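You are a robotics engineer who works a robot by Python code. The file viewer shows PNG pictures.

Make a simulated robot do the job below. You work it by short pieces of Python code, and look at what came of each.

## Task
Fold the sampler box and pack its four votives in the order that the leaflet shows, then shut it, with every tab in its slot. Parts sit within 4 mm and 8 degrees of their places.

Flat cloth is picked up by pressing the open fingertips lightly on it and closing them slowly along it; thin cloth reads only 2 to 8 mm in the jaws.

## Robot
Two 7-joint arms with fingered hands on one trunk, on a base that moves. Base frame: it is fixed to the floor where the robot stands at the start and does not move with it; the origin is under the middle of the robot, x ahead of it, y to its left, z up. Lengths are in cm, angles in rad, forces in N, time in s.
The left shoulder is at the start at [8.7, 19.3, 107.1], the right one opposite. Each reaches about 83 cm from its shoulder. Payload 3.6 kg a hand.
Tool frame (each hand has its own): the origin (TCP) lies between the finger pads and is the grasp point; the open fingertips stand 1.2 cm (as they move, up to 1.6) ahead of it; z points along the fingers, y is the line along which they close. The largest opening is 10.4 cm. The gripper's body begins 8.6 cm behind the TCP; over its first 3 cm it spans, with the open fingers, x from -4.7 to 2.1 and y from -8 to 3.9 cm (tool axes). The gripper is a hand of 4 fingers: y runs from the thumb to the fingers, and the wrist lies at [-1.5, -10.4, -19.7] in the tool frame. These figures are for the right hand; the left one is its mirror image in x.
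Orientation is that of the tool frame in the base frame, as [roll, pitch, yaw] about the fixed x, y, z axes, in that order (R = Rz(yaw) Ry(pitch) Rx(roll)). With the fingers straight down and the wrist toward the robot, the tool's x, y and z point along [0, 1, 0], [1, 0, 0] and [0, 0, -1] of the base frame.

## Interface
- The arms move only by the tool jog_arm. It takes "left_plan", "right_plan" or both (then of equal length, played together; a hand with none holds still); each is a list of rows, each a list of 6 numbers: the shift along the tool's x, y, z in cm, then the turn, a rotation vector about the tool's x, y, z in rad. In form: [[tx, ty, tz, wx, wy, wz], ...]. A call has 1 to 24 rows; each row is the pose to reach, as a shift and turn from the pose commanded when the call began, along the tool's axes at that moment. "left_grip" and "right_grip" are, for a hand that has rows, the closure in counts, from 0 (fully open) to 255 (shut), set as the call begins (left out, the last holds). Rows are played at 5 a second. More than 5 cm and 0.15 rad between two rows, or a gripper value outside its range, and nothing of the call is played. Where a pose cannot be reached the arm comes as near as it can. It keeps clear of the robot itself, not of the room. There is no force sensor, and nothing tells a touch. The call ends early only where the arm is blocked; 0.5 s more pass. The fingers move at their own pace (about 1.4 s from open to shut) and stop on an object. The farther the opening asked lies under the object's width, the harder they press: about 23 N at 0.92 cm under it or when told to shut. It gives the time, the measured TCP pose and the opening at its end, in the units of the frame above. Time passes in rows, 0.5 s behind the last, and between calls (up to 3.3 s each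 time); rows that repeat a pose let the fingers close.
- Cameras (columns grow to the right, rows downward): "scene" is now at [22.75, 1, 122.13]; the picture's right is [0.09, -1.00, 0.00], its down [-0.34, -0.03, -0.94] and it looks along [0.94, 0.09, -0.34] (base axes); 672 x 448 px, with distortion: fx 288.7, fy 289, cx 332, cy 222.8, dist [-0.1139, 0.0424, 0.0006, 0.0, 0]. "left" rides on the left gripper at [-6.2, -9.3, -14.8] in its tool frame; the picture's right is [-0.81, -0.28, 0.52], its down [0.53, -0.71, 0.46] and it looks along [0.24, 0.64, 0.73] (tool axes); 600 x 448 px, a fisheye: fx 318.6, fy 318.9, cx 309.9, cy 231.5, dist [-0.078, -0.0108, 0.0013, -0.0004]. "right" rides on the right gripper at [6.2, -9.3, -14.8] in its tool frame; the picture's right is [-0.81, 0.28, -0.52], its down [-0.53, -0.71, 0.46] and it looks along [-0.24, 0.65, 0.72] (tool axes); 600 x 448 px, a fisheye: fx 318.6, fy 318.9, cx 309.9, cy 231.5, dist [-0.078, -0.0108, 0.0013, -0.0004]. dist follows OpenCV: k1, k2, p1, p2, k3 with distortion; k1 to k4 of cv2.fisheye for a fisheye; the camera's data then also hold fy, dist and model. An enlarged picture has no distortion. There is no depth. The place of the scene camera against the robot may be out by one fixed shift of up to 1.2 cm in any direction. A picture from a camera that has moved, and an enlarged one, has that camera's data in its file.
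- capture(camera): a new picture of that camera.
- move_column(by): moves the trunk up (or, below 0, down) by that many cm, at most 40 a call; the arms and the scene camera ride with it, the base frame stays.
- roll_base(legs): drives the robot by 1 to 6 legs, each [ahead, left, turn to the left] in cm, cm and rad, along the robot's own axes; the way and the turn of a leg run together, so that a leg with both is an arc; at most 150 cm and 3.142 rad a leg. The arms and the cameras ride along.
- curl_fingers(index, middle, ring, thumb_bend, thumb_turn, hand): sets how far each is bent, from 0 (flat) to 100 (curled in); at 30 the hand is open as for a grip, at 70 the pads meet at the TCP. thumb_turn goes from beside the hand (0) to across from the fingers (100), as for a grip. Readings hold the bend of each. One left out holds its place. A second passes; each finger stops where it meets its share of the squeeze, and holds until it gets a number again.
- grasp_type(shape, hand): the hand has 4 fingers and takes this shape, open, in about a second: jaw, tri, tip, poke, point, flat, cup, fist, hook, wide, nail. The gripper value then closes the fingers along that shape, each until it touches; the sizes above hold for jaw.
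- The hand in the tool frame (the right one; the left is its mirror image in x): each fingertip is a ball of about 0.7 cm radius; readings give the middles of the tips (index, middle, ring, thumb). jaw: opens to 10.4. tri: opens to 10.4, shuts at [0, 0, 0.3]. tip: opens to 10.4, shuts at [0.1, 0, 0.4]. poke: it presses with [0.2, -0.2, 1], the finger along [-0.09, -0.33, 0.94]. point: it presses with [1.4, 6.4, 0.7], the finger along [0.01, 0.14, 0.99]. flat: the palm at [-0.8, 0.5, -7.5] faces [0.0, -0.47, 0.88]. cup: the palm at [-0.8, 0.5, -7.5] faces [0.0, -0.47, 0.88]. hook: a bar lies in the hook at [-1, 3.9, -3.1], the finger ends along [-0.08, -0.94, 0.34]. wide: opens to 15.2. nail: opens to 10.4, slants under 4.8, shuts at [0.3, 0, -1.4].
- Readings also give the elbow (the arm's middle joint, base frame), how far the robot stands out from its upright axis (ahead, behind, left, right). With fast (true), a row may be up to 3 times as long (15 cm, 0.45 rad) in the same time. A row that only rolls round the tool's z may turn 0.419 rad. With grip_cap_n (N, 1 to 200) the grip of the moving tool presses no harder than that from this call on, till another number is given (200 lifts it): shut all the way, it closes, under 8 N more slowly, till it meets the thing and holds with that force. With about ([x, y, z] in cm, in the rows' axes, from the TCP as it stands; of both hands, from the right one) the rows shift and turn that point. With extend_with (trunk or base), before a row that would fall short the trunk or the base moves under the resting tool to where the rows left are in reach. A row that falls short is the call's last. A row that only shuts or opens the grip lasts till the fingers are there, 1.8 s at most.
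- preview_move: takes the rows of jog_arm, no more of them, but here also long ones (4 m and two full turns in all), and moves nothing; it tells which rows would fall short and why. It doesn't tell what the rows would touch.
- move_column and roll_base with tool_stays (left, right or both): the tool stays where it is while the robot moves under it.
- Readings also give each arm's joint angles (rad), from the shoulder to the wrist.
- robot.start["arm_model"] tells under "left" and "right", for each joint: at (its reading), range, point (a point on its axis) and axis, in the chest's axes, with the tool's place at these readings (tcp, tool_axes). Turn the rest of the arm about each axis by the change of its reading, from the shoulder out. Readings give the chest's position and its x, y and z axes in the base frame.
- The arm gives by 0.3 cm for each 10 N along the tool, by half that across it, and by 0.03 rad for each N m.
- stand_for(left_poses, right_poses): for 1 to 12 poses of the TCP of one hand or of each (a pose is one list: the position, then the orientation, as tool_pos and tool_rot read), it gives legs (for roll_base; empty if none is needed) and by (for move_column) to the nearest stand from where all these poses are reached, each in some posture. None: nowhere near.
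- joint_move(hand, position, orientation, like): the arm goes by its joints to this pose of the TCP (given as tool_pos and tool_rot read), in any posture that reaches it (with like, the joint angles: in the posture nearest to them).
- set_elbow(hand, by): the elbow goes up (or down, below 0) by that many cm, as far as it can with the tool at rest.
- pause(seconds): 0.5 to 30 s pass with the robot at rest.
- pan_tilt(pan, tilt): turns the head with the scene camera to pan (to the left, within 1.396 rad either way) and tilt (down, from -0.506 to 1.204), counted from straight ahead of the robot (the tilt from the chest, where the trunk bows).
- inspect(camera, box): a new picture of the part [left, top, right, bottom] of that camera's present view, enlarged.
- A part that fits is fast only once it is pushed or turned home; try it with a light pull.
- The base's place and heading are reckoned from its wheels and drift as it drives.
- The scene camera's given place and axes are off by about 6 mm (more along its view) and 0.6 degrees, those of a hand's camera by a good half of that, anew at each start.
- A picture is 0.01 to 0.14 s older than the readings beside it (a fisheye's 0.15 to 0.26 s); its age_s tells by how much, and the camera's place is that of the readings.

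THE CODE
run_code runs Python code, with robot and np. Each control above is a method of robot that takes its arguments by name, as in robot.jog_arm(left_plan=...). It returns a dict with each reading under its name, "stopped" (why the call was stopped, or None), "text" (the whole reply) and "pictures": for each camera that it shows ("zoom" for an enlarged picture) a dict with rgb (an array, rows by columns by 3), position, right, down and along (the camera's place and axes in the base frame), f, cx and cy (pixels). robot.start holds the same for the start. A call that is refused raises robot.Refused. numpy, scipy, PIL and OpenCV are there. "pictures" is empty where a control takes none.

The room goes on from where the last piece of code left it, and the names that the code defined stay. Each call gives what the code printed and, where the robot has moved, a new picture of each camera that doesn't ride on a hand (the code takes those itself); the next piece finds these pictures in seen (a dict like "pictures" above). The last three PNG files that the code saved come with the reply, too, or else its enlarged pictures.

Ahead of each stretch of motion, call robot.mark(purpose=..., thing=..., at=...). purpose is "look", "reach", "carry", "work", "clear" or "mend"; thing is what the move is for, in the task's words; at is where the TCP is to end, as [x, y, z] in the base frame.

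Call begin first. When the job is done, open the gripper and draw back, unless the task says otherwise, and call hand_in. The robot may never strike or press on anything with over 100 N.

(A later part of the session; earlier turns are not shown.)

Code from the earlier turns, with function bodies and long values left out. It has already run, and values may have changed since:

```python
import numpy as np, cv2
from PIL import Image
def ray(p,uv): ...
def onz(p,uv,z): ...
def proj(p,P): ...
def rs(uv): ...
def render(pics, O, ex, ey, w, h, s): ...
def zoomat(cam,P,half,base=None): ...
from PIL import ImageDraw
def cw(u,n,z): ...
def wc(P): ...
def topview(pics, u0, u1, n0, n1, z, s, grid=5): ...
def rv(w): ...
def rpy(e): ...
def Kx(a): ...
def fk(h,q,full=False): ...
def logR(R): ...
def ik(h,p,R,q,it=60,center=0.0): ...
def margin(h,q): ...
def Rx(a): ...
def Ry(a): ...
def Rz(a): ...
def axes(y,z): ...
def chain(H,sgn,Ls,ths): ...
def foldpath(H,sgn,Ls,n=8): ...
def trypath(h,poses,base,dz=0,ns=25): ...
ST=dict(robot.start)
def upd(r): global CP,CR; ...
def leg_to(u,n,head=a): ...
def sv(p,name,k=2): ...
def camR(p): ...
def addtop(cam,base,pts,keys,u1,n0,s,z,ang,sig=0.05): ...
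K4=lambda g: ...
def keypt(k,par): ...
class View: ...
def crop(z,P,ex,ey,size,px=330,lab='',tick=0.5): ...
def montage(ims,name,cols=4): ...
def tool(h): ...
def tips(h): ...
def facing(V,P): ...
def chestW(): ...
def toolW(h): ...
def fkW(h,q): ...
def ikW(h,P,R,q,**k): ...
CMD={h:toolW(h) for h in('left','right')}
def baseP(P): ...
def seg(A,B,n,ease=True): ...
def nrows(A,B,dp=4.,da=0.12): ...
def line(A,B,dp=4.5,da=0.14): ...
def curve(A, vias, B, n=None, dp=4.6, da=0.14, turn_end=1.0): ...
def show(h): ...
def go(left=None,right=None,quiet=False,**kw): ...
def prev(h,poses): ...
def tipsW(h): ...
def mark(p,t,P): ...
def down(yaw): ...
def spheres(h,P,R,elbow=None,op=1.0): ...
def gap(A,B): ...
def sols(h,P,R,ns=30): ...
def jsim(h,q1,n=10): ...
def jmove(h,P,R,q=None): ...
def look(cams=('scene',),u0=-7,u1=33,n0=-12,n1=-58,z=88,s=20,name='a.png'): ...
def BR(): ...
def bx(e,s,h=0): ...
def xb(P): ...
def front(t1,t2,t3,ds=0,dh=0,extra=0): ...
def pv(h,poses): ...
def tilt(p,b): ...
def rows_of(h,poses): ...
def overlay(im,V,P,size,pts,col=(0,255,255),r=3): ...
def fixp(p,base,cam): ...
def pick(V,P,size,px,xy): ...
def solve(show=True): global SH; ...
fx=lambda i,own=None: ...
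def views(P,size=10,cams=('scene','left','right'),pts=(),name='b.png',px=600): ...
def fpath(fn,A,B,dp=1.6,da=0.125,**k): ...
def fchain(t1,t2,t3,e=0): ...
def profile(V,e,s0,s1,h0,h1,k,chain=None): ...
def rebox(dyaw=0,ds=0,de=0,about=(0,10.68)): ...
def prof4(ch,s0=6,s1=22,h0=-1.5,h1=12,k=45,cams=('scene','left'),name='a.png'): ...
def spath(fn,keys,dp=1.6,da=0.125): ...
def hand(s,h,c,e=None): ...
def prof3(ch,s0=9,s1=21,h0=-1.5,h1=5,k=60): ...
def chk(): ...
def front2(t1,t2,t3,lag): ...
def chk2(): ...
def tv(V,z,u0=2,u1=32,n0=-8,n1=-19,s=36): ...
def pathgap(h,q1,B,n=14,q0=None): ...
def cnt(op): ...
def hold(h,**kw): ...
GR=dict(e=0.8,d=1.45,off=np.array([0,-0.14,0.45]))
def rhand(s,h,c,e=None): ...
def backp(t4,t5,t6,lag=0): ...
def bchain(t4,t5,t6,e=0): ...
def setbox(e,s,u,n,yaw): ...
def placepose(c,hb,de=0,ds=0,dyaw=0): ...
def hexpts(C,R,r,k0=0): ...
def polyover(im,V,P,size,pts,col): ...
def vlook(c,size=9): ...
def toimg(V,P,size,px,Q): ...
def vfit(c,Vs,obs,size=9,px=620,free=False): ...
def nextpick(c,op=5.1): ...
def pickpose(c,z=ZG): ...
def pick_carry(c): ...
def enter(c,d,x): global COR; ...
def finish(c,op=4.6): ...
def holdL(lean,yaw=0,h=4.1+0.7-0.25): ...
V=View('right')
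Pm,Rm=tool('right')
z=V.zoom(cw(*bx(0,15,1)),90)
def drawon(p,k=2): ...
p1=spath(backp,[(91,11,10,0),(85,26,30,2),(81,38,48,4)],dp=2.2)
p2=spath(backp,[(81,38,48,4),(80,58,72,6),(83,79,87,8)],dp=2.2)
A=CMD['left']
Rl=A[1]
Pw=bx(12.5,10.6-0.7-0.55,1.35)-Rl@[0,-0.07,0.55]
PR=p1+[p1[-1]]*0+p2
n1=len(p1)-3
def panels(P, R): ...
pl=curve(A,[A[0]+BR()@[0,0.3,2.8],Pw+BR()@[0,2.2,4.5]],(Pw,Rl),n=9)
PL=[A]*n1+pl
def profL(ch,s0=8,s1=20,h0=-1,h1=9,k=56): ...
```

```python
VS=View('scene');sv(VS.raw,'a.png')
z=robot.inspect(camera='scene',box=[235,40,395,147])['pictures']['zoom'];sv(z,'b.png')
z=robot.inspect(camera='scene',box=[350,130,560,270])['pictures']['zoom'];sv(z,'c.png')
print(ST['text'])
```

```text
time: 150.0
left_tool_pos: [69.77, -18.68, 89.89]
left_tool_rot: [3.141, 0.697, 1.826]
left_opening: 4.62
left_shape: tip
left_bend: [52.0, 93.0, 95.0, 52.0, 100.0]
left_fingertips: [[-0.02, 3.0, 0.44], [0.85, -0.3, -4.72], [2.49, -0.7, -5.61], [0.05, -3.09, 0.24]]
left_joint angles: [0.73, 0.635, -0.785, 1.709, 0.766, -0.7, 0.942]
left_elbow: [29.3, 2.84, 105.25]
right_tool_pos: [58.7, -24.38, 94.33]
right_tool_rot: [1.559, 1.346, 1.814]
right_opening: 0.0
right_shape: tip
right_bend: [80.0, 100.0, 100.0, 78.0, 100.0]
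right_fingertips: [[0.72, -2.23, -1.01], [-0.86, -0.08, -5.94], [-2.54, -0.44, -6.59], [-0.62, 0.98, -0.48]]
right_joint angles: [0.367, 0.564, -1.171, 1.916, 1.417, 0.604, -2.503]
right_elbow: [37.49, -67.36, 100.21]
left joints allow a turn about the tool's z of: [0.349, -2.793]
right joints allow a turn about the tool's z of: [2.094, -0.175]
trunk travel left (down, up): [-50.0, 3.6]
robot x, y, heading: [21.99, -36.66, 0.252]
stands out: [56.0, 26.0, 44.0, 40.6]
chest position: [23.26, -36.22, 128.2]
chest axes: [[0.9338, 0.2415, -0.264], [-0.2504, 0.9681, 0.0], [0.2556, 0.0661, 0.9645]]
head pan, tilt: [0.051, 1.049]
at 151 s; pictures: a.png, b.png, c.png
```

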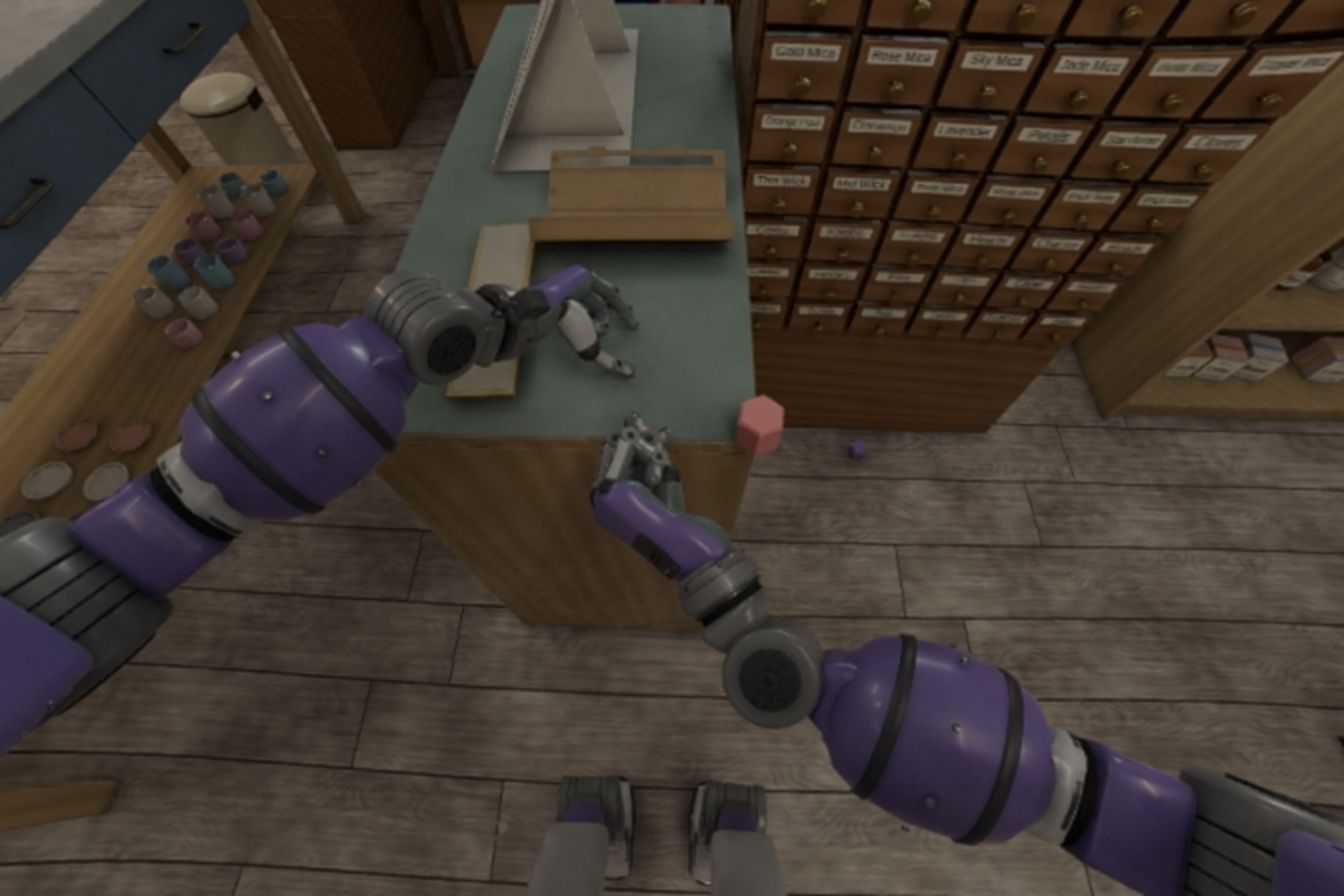

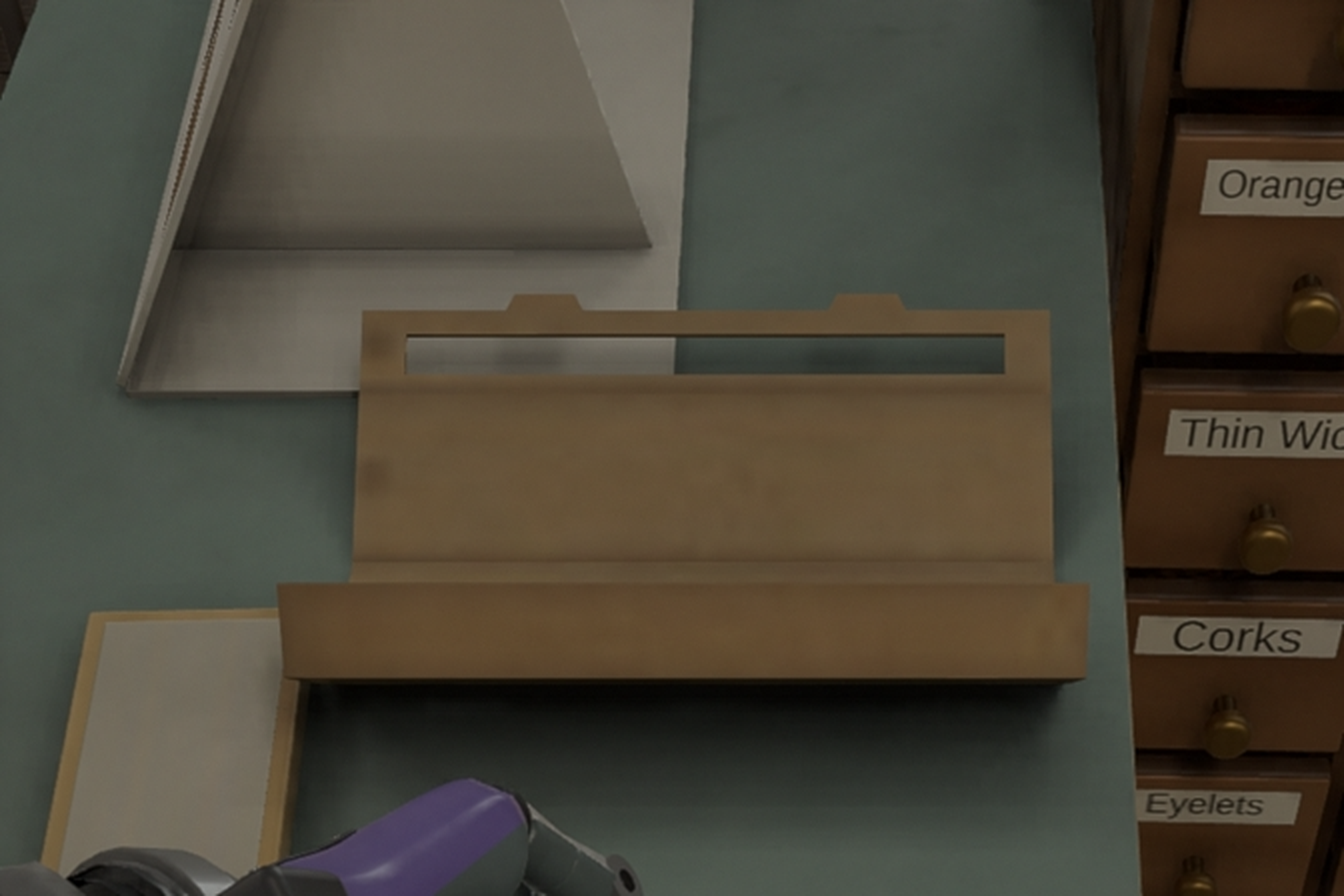

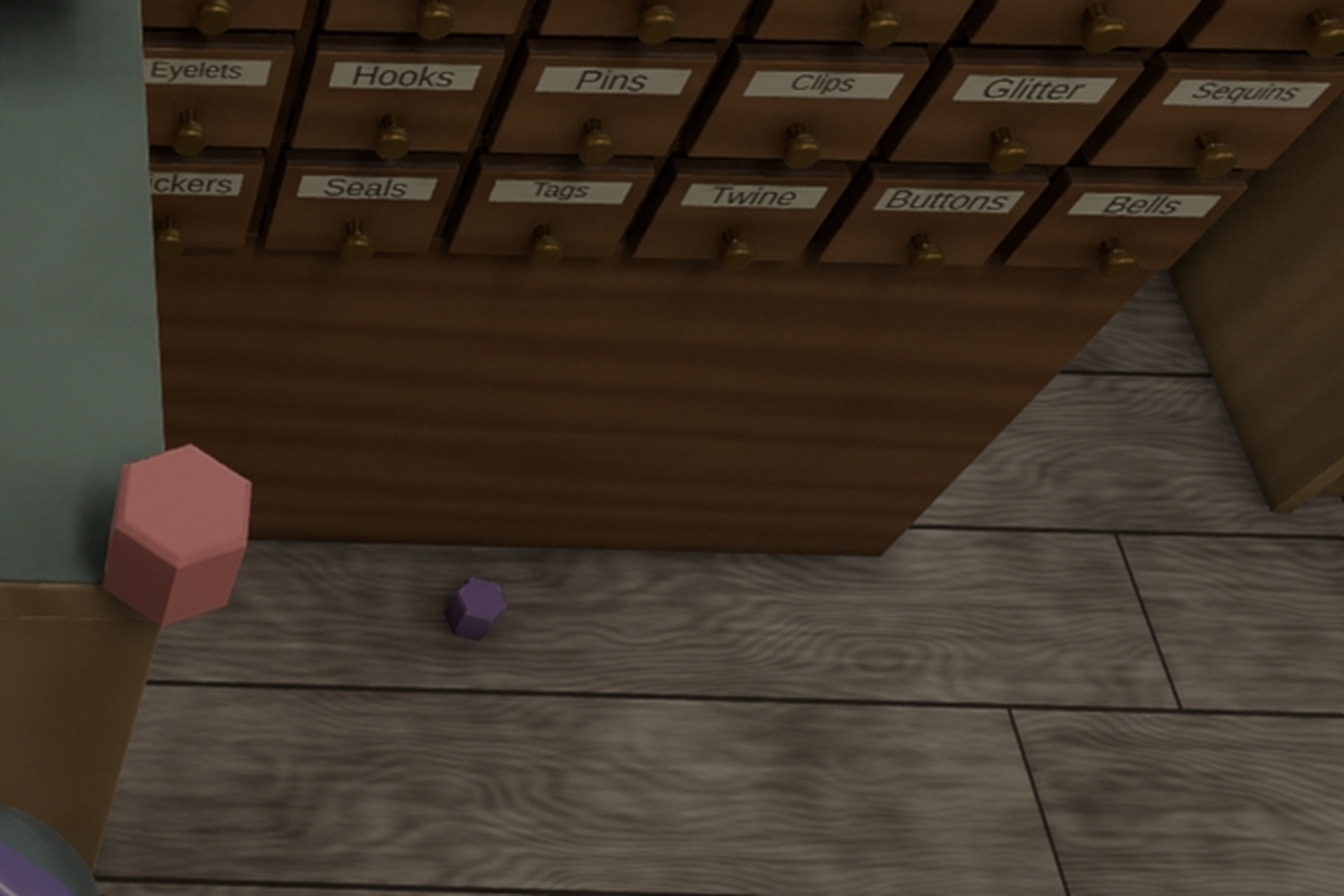

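```python
VL=View('left');VR=View('right');sv(VL.raw,'a.png');sv(VR.raw,'b.png')
```

```text
at 151 s; pictures: a.png, b.png
```

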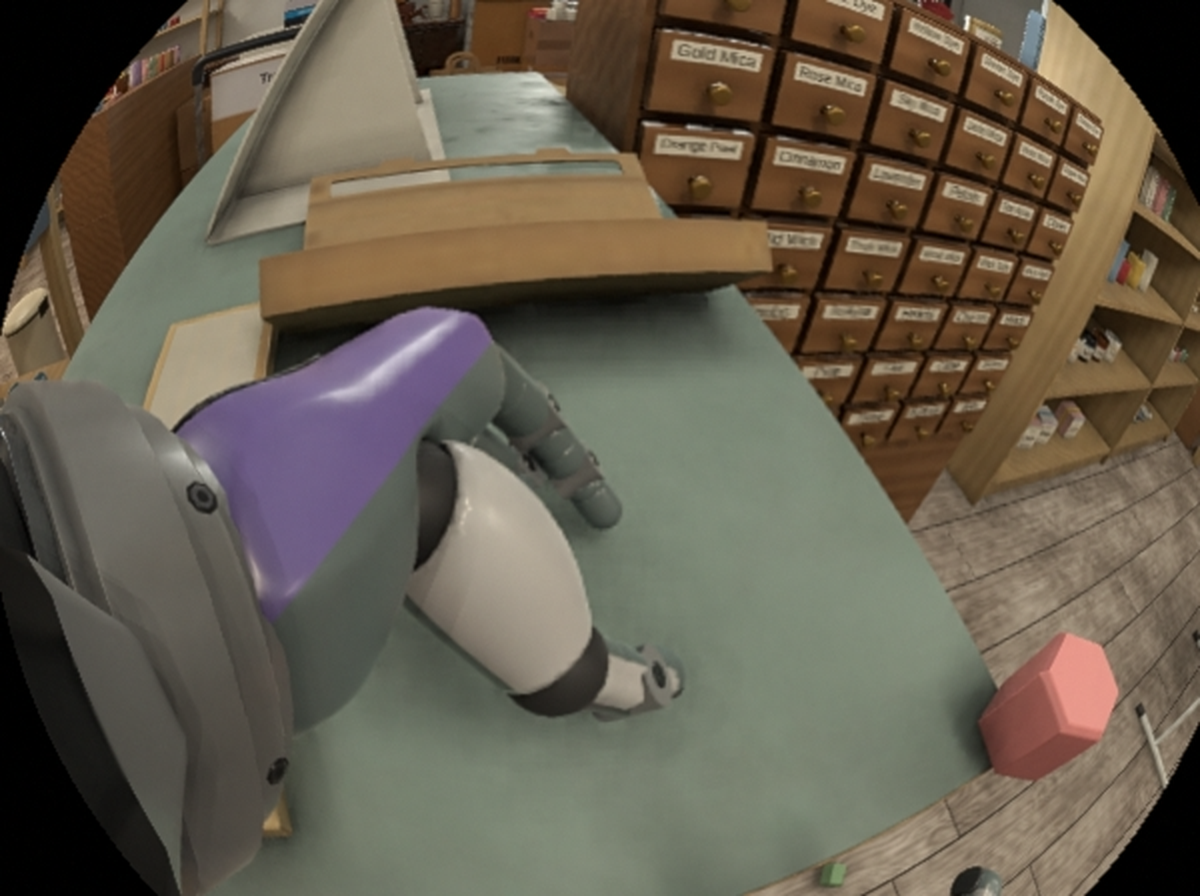

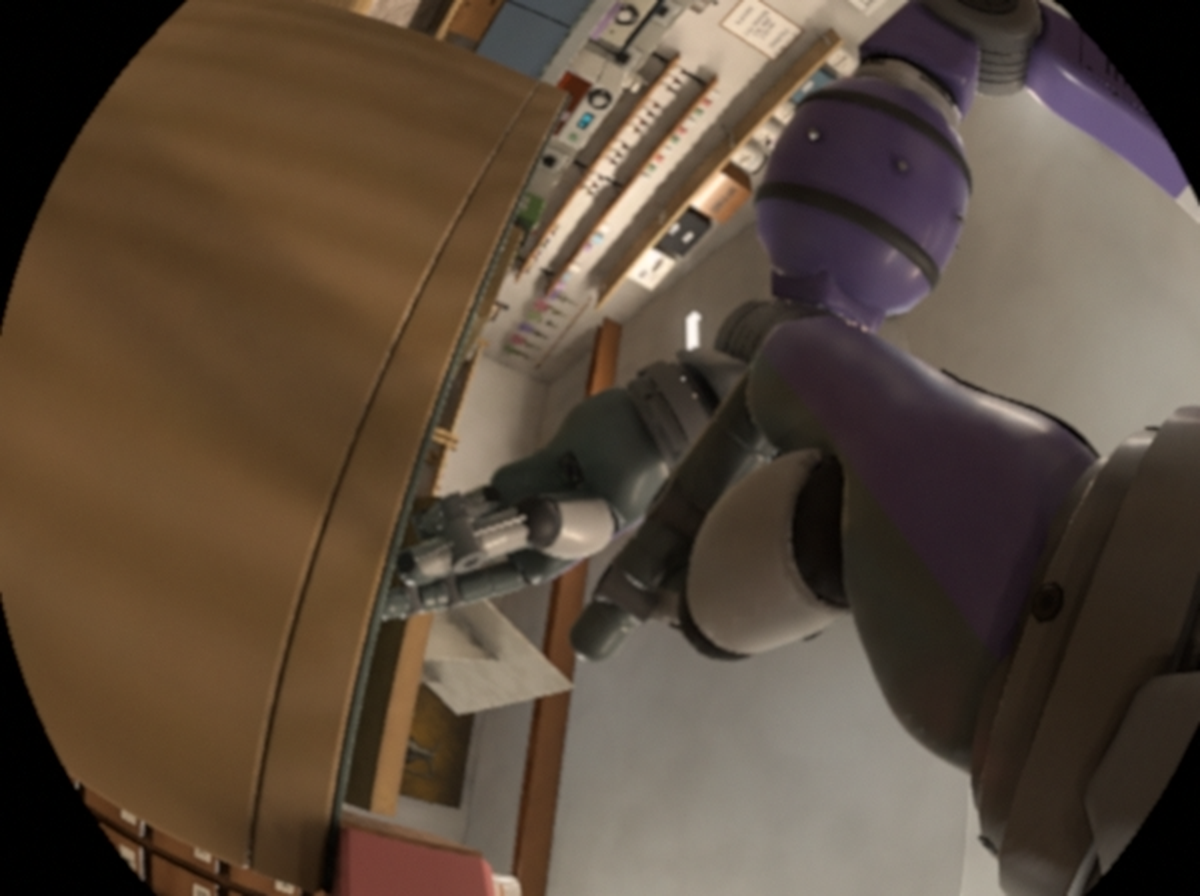

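```python
print('green',wc(onz(VL.p,[(416.5,436.5)],2)),'purple',wc(onz(VS.p,[(428.7,225)],2)))
z=robot.inspect(camera='left',box=[380,380,470,448])['pictures']['zoom']
def findcol(p,name):
    hsv=cv2.cvtColor(p['rgb'],cv2.COLOR_RGB2HSV);H,S,Vv=[hsv[...,i].astype(int) for i in range(3)]
    m={'yellow':(H>=19)&(H<=28)&(S>170)&(Vv>70),'green':(H>=42)&(H<=62)&(S>70)&(Vv>45)}[name]
    n,lab,stt,cen=cv2.connectedComponentsWithStats(m.astype(np.uint8))
    return [(tuple(cen[i].round()),int(stt[i,4]),wc(onz(p,[cen[i]],2))[0].round()) for i in range(1,n) if stt[i,4]>=6]
for V in(VS,VL,VR):print(V.cam,findcol(V.p,'yellow'))
P=cw(-0.5,-42,90);ims=[crop([V.zoom(P,70)],P,*facing(V,P),9,500,V.cam,1) for V in(VS,VL,VR)]
P=cw(32,-30,90);ims+=[Image.fromarray(z['rgb']).resize((500,500))]+[crop([V.zoom(P,170)],P,*facing(V,P),34,500,V.cam,5) for V in(VL,VR)]
montage(ims,'a.png',3)
```

```text
green [[ -7.78 -75.12   2.  ]] purple [[ 47.29 -84.02   2.  ]]
scene []
left []
right []
at 151 s; pictures: a.png
```

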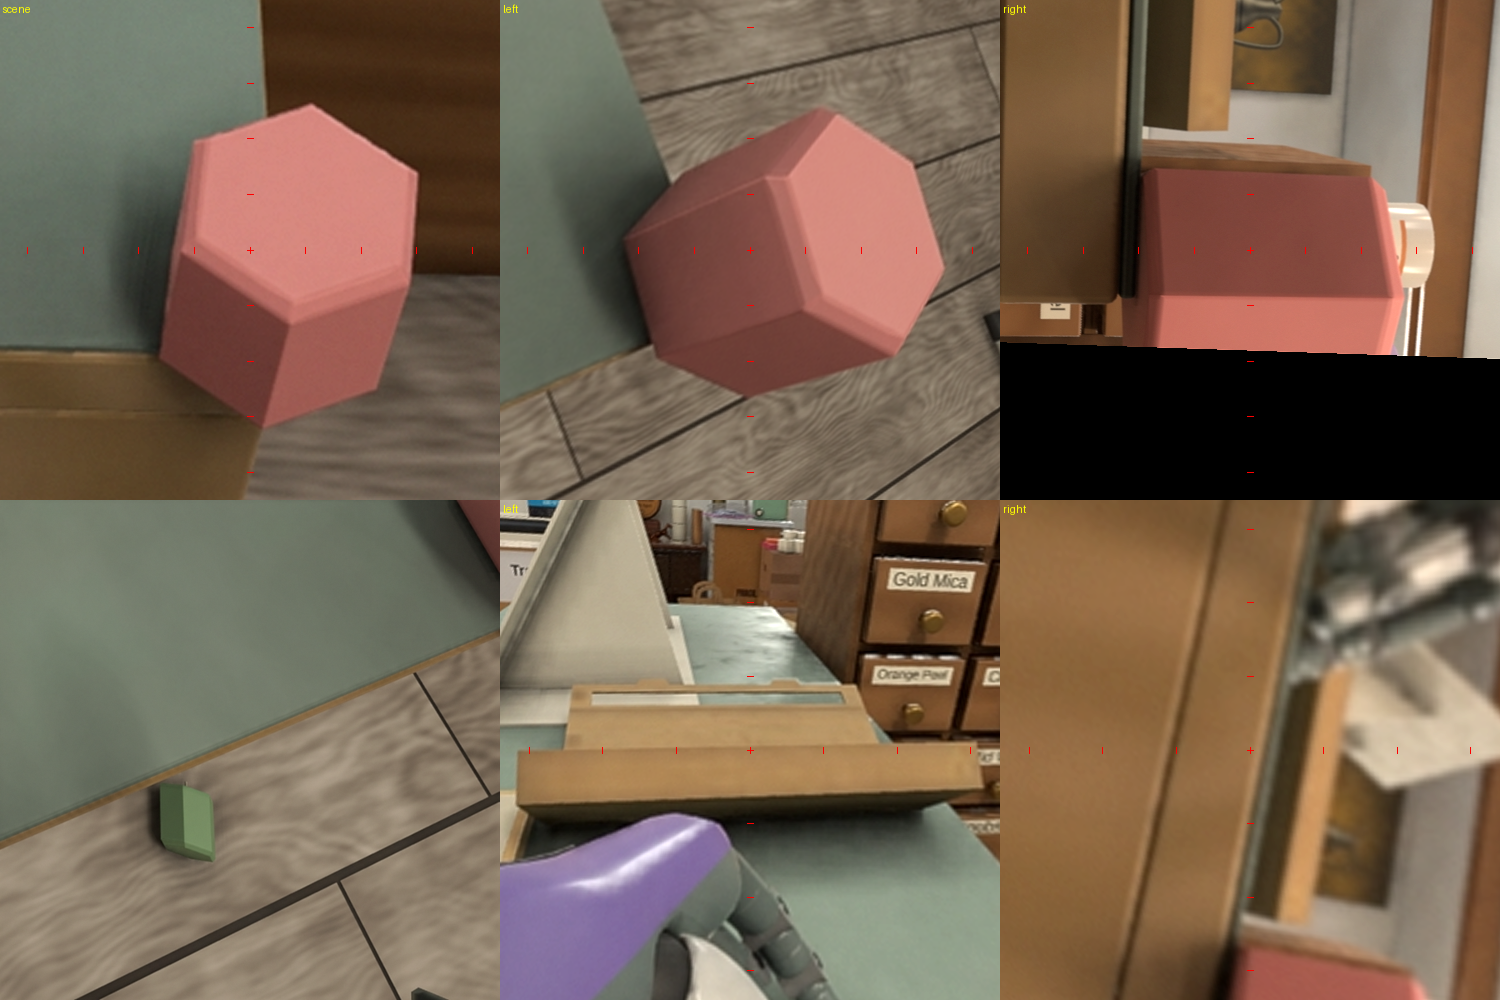

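```python
import inspect as _ins
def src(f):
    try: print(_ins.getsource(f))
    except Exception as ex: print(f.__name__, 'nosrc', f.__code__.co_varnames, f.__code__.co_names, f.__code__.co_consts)
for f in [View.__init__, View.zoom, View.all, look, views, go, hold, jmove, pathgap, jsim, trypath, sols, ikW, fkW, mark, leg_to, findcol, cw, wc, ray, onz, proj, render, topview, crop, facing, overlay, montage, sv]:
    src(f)
for c in ['scene','left','right']:
    r=robot.capture(camera=c)
    from PIL import Image
    Image.fromarray(r['pictures'][c]['rgb']).resize((r['pictures'][c]['rgb'].shape[1]*2,896)).save(f'c_{c}.png')
```

```text
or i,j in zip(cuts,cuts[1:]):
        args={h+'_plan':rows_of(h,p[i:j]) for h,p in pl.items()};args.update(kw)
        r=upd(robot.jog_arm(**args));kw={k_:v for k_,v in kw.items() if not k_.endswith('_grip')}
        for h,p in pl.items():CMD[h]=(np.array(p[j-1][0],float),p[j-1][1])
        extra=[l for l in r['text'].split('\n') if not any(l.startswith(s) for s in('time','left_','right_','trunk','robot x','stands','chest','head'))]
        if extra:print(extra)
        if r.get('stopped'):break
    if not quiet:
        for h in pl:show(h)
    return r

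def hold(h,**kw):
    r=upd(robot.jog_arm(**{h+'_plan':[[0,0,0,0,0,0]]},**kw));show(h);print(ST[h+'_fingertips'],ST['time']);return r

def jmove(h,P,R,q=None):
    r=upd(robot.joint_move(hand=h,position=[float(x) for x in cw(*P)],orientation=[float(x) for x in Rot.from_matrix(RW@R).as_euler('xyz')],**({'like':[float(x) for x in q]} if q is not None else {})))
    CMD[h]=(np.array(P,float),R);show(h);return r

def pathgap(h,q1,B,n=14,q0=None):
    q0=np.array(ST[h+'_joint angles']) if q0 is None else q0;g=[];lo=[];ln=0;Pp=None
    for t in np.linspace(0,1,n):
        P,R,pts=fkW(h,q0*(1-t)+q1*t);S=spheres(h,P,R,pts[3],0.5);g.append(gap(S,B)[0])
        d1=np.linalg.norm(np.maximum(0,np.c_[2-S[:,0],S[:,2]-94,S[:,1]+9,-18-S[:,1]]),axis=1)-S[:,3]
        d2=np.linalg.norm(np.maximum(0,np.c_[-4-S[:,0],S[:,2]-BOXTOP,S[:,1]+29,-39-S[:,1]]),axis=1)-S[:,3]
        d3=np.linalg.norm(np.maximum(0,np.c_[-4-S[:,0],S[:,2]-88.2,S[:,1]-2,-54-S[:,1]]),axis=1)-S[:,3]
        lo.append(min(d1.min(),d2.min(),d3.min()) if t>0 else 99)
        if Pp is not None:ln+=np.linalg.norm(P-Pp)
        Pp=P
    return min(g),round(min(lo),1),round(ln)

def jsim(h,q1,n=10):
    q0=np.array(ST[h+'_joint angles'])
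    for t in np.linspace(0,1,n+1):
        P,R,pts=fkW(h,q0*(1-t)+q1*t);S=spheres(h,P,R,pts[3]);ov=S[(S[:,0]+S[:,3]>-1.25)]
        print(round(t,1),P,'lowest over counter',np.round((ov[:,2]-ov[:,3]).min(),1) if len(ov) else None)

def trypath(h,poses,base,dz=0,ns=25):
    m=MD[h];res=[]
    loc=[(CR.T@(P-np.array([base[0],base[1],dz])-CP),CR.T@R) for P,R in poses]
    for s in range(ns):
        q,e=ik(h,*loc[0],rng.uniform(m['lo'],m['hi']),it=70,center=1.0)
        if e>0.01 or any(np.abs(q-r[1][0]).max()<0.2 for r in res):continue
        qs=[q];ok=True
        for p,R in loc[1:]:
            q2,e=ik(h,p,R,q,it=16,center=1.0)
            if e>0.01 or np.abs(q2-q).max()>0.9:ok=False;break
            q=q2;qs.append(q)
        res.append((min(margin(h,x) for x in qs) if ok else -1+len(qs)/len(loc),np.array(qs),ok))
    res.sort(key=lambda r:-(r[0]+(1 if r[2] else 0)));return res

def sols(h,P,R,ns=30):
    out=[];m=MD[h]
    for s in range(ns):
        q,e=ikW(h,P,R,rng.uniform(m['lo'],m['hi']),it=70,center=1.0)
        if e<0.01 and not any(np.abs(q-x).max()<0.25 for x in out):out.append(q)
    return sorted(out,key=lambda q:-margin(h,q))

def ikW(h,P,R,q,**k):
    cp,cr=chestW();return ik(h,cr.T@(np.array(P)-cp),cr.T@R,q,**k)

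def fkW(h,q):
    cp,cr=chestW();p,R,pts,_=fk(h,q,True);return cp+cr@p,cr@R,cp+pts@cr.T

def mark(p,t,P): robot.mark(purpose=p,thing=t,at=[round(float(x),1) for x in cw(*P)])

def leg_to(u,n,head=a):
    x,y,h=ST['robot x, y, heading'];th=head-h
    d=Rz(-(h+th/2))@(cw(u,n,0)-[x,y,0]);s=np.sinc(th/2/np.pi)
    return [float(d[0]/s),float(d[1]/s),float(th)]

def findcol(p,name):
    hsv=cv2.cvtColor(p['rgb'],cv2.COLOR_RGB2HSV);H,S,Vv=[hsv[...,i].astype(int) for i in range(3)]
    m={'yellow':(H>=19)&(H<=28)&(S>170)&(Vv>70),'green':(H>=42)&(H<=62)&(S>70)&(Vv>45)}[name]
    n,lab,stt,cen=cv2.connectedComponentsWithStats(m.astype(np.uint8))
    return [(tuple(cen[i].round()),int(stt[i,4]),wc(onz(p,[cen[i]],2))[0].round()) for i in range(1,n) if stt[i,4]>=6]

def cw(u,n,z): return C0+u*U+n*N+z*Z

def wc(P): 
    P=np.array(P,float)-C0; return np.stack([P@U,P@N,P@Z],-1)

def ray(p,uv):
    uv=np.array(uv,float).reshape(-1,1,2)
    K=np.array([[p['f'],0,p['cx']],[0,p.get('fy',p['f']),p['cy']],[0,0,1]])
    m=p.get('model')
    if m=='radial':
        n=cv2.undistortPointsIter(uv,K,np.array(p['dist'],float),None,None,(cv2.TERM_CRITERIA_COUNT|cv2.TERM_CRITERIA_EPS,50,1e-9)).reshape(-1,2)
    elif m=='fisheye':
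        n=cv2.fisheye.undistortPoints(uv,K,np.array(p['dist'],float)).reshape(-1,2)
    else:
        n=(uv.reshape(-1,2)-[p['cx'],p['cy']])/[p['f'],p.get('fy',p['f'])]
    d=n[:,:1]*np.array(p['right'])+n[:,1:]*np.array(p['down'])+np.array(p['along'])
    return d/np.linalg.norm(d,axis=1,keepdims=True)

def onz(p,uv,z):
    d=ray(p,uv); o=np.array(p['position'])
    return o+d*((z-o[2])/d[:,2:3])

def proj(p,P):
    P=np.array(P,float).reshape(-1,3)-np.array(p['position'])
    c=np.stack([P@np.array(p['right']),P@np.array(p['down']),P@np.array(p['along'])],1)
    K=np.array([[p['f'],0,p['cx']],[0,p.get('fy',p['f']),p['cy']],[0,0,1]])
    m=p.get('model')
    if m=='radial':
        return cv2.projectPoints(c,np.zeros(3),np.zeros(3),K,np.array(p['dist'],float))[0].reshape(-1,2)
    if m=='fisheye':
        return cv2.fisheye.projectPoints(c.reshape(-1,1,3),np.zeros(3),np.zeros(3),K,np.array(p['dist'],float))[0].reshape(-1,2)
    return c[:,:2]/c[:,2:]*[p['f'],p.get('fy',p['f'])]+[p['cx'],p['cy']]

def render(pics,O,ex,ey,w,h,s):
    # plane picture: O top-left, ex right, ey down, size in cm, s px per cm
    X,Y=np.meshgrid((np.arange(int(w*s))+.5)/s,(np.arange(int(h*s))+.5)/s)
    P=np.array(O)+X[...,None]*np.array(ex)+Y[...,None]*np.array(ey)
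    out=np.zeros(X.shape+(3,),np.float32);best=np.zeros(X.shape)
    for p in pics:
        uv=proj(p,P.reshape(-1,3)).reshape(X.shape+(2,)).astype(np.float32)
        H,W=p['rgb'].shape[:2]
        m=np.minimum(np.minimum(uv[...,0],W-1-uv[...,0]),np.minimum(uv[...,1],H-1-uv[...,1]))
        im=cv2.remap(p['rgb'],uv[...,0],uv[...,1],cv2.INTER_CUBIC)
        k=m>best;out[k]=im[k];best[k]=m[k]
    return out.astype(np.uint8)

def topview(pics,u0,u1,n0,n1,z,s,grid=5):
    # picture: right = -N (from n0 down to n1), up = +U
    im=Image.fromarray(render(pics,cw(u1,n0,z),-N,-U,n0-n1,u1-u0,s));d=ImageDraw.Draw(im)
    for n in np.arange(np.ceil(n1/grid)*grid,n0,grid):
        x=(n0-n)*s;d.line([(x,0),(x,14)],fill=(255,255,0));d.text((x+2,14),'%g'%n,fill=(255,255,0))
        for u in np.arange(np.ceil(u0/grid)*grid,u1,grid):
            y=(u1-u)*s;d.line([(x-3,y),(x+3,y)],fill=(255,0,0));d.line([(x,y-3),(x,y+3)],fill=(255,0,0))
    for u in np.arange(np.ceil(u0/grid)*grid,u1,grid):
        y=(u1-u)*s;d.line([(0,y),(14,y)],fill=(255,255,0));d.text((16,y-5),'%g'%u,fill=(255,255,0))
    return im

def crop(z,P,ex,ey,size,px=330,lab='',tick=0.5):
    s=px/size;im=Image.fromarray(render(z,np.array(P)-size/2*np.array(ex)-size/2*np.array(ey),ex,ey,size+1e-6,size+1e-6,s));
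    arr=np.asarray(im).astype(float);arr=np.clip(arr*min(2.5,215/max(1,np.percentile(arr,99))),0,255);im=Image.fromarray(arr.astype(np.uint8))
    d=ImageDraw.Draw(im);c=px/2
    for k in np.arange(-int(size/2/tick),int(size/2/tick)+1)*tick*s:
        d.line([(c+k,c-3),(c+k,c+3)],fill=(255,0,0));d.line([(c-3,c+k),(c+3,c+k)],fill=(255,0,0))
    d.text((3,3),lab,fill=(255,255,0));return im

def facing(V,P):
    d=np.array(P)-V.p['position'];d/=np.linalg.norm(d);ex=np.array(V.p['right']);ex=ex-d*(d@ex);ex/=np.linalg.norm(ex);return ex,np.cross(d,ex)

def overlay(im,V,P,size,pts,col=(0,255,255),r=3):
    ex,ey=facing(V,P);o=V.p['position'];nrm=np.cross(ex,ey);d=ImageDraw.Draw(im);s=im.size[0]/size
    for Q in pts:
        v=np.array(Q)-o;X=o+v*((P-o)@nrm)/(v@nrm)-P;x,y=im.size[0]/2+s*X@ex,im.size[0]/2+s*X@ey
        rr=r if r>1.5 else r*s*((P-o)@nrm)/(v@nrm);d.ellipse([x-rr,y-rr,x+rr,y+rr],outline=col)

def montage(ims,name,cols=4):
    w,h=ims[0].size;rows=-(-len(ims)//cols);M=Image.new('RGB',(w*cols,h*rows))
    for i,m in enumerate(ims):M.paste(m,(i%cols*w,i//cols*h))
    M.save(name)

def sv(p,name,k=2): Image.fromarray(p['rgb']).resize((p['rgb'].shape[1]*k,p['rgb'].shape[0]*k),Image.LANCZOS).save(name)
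at 151 s; pictures: c_scene.png, c_left.png, c_right.png
```

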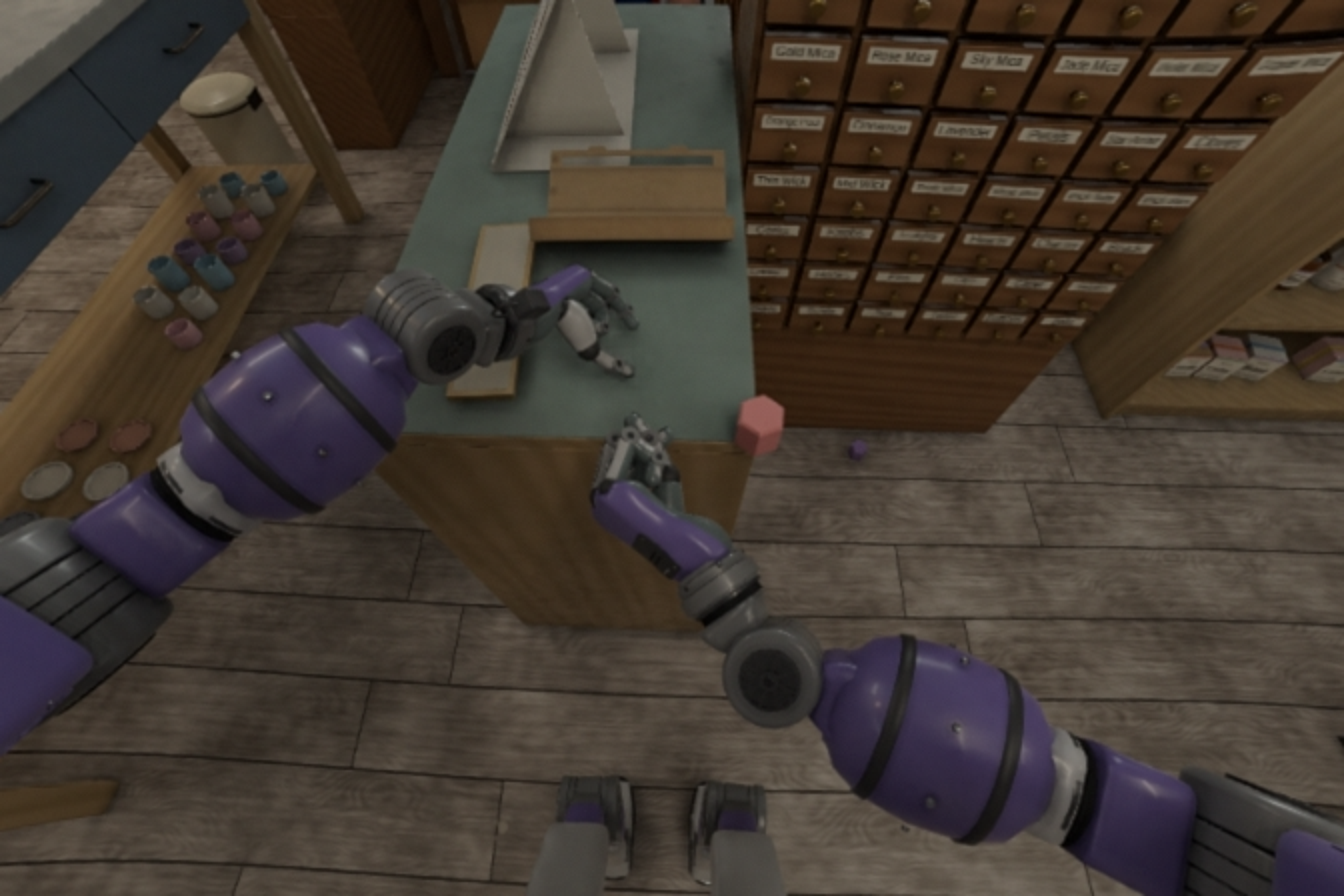

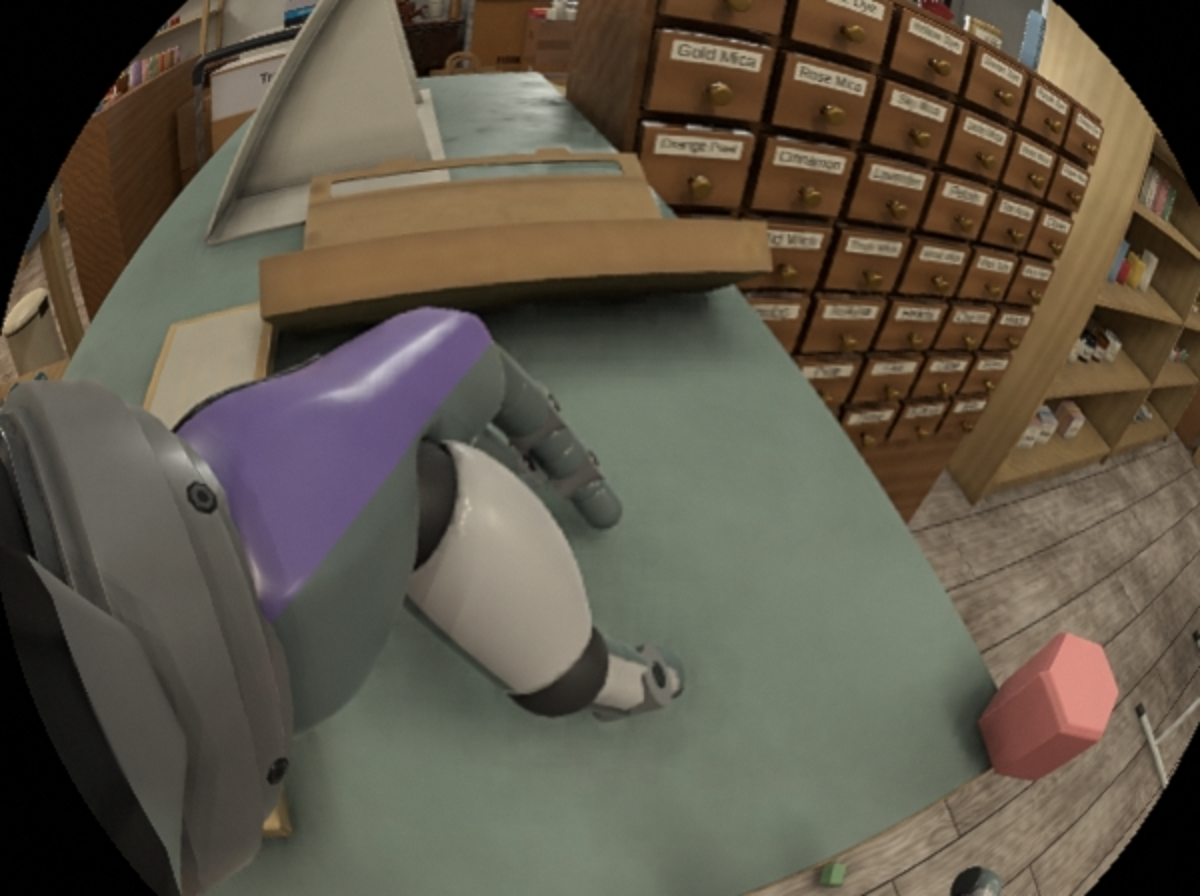

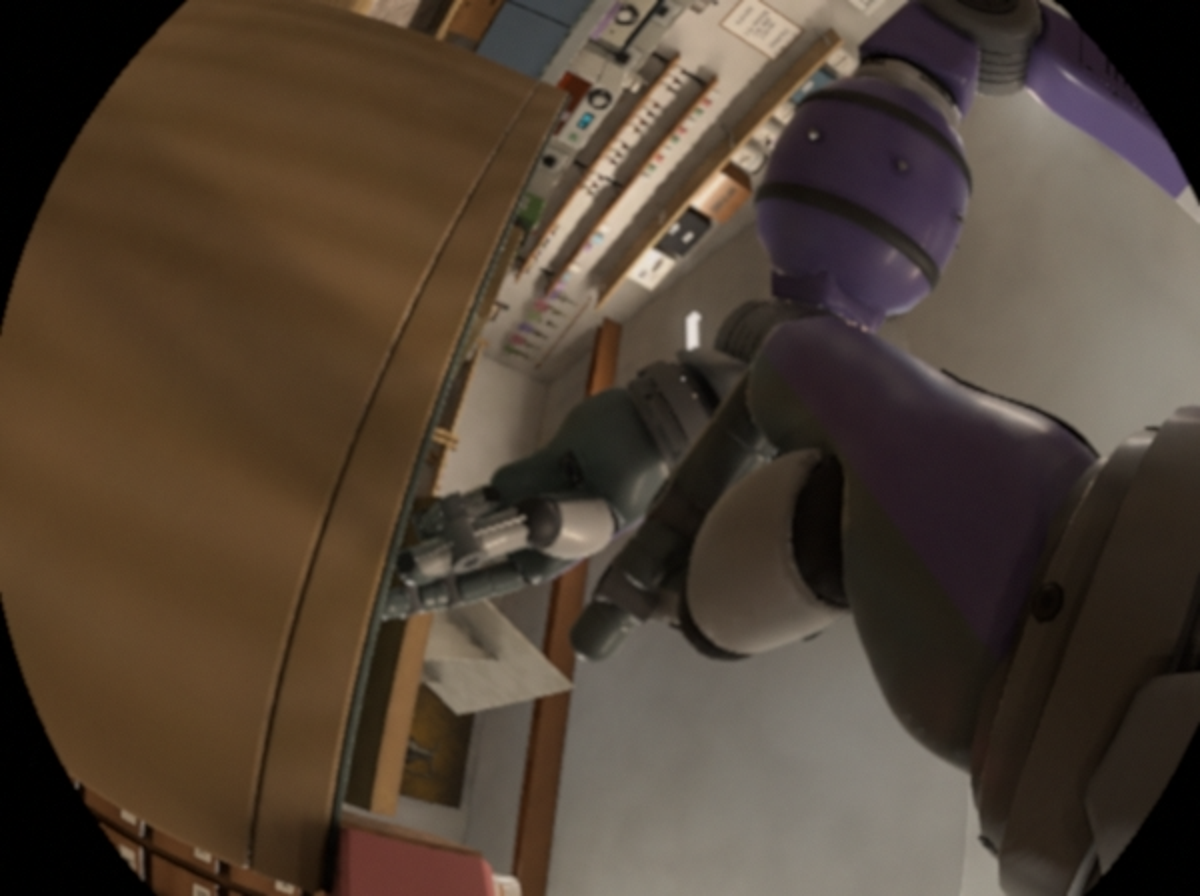

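```python
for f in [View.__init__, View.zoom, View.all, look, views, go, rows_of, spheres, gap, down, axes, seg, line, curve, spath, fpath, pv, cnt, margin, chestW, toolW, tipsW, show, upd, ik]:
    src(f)
views(np.array([-0.7,-42.4,90.0]),size=10,name='b.png')
```

```text
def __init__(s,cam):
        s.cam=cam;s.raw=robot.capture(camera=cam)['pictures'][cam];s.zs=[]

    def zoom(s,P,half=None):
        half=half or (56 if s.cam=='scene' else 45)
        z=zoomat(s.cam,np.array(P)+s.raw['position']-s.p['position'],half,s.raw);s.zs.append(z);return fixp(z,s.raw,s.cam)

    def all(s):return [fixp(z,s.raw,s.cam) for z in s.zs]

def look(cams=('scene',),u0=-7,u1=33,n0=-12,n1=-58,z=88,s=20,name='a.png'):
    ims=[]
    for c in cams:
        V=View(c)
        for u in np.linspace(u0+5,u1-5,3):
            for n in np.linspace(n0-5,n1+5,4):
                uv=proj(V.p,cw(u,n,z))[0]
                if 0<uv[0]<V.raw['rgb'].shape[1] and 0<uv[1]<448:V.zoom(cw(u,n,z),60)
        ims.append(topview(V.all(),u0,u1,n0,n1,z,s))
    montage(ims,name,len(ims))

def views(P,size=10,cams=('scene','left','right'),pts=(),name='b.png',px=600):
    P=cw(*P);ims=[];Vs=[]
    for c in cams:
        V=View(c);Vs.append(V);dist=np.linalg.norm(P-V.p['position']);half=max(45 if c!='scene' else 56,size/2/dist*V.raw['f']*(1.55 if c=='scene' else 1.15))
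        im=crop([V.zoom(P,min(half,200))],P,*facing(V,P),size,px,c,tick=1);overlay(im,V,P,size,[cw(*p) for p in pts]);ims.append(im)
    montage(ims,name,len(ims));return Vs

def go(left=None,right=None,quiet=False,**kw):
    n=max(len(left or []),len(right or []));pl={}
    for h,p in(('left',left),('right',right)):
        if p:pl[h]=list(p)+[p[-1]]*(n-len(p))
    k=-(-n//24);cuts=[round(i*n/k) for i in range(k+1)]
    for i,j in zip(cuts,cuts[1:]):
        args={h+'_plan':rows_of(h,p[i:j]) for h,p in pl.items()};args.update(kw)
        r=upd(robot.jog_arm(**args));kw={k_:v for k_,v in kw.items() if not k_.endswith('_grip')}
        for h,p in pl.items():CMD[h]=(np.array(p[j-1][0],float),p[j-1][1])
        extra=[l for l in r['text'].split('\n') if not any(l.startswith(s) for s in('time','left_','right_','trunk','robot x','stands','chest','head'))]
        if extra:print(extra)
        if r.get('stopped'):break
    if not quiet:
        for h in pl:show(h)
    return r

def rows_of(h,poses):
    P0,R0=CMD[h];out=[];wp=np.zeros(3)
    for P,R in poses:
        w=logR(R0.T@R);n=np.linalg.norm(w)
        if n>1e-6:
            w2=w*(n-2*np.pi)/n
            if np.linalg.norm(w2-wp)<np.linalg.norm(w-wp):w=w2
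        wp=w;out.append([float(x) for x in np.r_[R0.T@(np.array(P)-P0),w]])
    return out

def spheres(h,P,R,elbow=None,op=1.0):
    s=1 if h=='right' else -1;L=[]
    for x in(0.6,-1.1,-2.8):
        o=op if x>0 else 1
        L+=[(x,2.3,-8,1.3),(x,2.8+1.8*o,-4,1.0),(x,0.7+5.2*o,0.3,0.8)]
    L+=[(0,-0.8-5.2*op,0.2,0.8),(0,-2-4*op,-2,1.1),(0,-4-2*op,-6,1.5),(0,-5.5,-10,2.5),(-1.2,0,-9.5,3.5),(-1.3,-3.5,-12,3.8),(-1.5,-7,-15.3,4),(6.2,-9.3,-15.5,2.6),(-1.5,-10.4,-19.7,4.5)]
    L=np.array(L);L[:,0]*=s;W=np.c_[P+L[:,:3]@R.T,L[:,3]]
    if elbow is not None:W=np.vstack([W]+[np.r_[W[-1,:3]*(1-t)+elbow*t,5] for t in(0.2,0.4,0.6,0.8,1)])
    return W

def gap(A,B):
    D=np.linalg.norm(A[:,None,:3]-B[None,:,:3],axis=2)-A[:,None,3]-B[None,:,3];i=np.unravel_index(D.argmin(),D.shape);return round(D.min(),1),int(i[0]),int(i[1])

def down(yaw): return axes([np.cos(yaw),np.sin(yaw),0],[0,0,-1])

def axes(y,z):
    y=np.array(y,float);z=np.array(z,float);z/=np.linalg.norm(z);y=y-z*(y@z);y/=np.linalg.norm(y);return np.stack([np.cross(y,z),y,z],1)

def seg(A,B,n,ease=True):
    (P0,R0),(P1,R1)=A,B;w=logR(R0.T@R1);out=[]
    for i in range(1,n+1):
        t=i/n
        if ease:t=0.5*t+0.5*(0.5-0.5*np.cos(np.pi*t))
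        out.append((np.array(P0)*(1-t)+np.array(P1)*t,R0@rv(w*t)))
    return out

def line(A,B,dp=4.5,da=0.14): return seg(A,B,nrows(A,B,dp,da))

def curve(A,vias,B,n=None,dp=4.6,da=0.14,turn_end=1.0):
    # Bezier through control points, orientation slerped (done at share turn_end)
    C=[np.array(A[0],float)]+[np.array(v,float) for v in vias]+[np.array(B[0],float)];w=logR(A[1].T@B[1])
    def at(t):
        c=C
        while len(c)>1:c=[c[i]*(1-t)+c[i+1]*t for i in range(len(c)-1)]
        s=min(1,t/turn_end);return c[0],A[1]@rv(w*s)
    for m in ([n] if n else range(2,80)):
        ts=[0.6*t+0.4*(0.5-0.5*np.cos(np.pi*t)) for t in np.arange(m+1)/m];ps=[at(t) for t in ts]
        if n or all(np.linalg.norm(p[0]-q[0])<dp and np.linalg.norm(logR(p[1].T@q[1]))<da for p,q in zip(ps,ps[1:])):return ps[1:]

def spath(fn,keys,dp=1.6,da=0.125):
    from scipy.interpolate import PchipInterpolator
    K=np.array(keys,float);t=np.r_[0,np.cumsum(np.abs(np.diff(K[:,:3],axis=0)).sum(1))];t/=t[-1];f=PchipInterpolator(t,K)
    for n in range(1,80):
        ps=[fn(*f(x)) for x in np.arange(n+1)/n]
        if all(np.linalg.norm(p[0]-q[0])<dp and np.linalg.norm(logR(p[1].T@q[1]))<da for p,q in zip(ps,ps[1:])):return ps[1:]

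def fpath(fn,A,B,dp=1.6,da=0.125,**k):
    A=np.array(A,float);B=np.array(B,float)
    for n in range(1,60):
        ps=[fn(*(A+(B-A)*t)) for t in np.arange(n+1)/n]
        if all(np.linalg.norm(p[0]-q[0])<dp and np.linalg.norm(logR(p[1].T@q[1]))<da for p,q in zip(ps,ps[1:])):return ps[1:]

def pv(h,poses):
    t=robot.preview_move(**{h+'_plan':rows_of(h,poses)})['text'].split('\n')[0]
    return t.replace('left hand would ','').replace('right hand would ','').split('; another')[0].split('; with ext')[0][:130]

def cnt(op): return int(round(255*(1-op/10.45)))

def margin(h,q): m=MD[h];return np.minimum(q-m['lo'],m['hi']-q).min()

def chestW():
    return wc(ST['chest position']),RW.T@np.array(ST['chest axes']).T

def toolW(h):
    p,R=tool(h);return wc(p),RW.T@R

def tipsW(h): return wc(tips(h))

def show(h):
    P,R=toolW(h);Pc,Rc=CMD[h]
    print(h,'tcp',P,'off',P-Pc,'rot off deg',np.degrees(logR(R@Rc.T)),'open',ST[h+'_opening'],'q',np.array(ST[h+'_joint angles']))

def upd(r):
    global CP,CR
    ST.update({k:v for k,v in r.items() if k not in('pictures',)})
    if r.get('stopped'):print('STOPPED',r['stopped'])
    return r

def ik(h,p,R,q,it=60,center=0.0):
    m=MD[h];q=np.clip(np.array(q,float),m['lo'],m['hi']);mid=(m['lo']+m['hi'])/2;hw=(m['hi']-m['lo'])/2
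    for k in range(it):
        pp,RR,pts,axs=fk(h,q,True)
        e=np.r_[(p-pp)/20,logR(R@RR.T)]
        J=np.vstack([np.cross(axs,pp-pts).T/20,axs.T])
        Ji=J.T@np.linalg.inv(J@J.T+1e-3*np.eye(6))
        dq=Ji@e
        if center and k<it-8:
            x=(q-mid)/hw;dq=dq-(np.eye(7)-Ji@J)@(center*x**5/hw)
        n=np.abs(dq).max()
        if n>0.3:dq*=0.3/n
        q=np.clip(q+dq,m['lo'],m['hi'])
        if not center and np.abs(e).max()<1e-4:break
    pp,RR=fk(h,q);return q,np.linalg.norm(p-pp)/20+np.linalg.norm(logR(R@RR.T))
at 151 s; pictures: b.png
```

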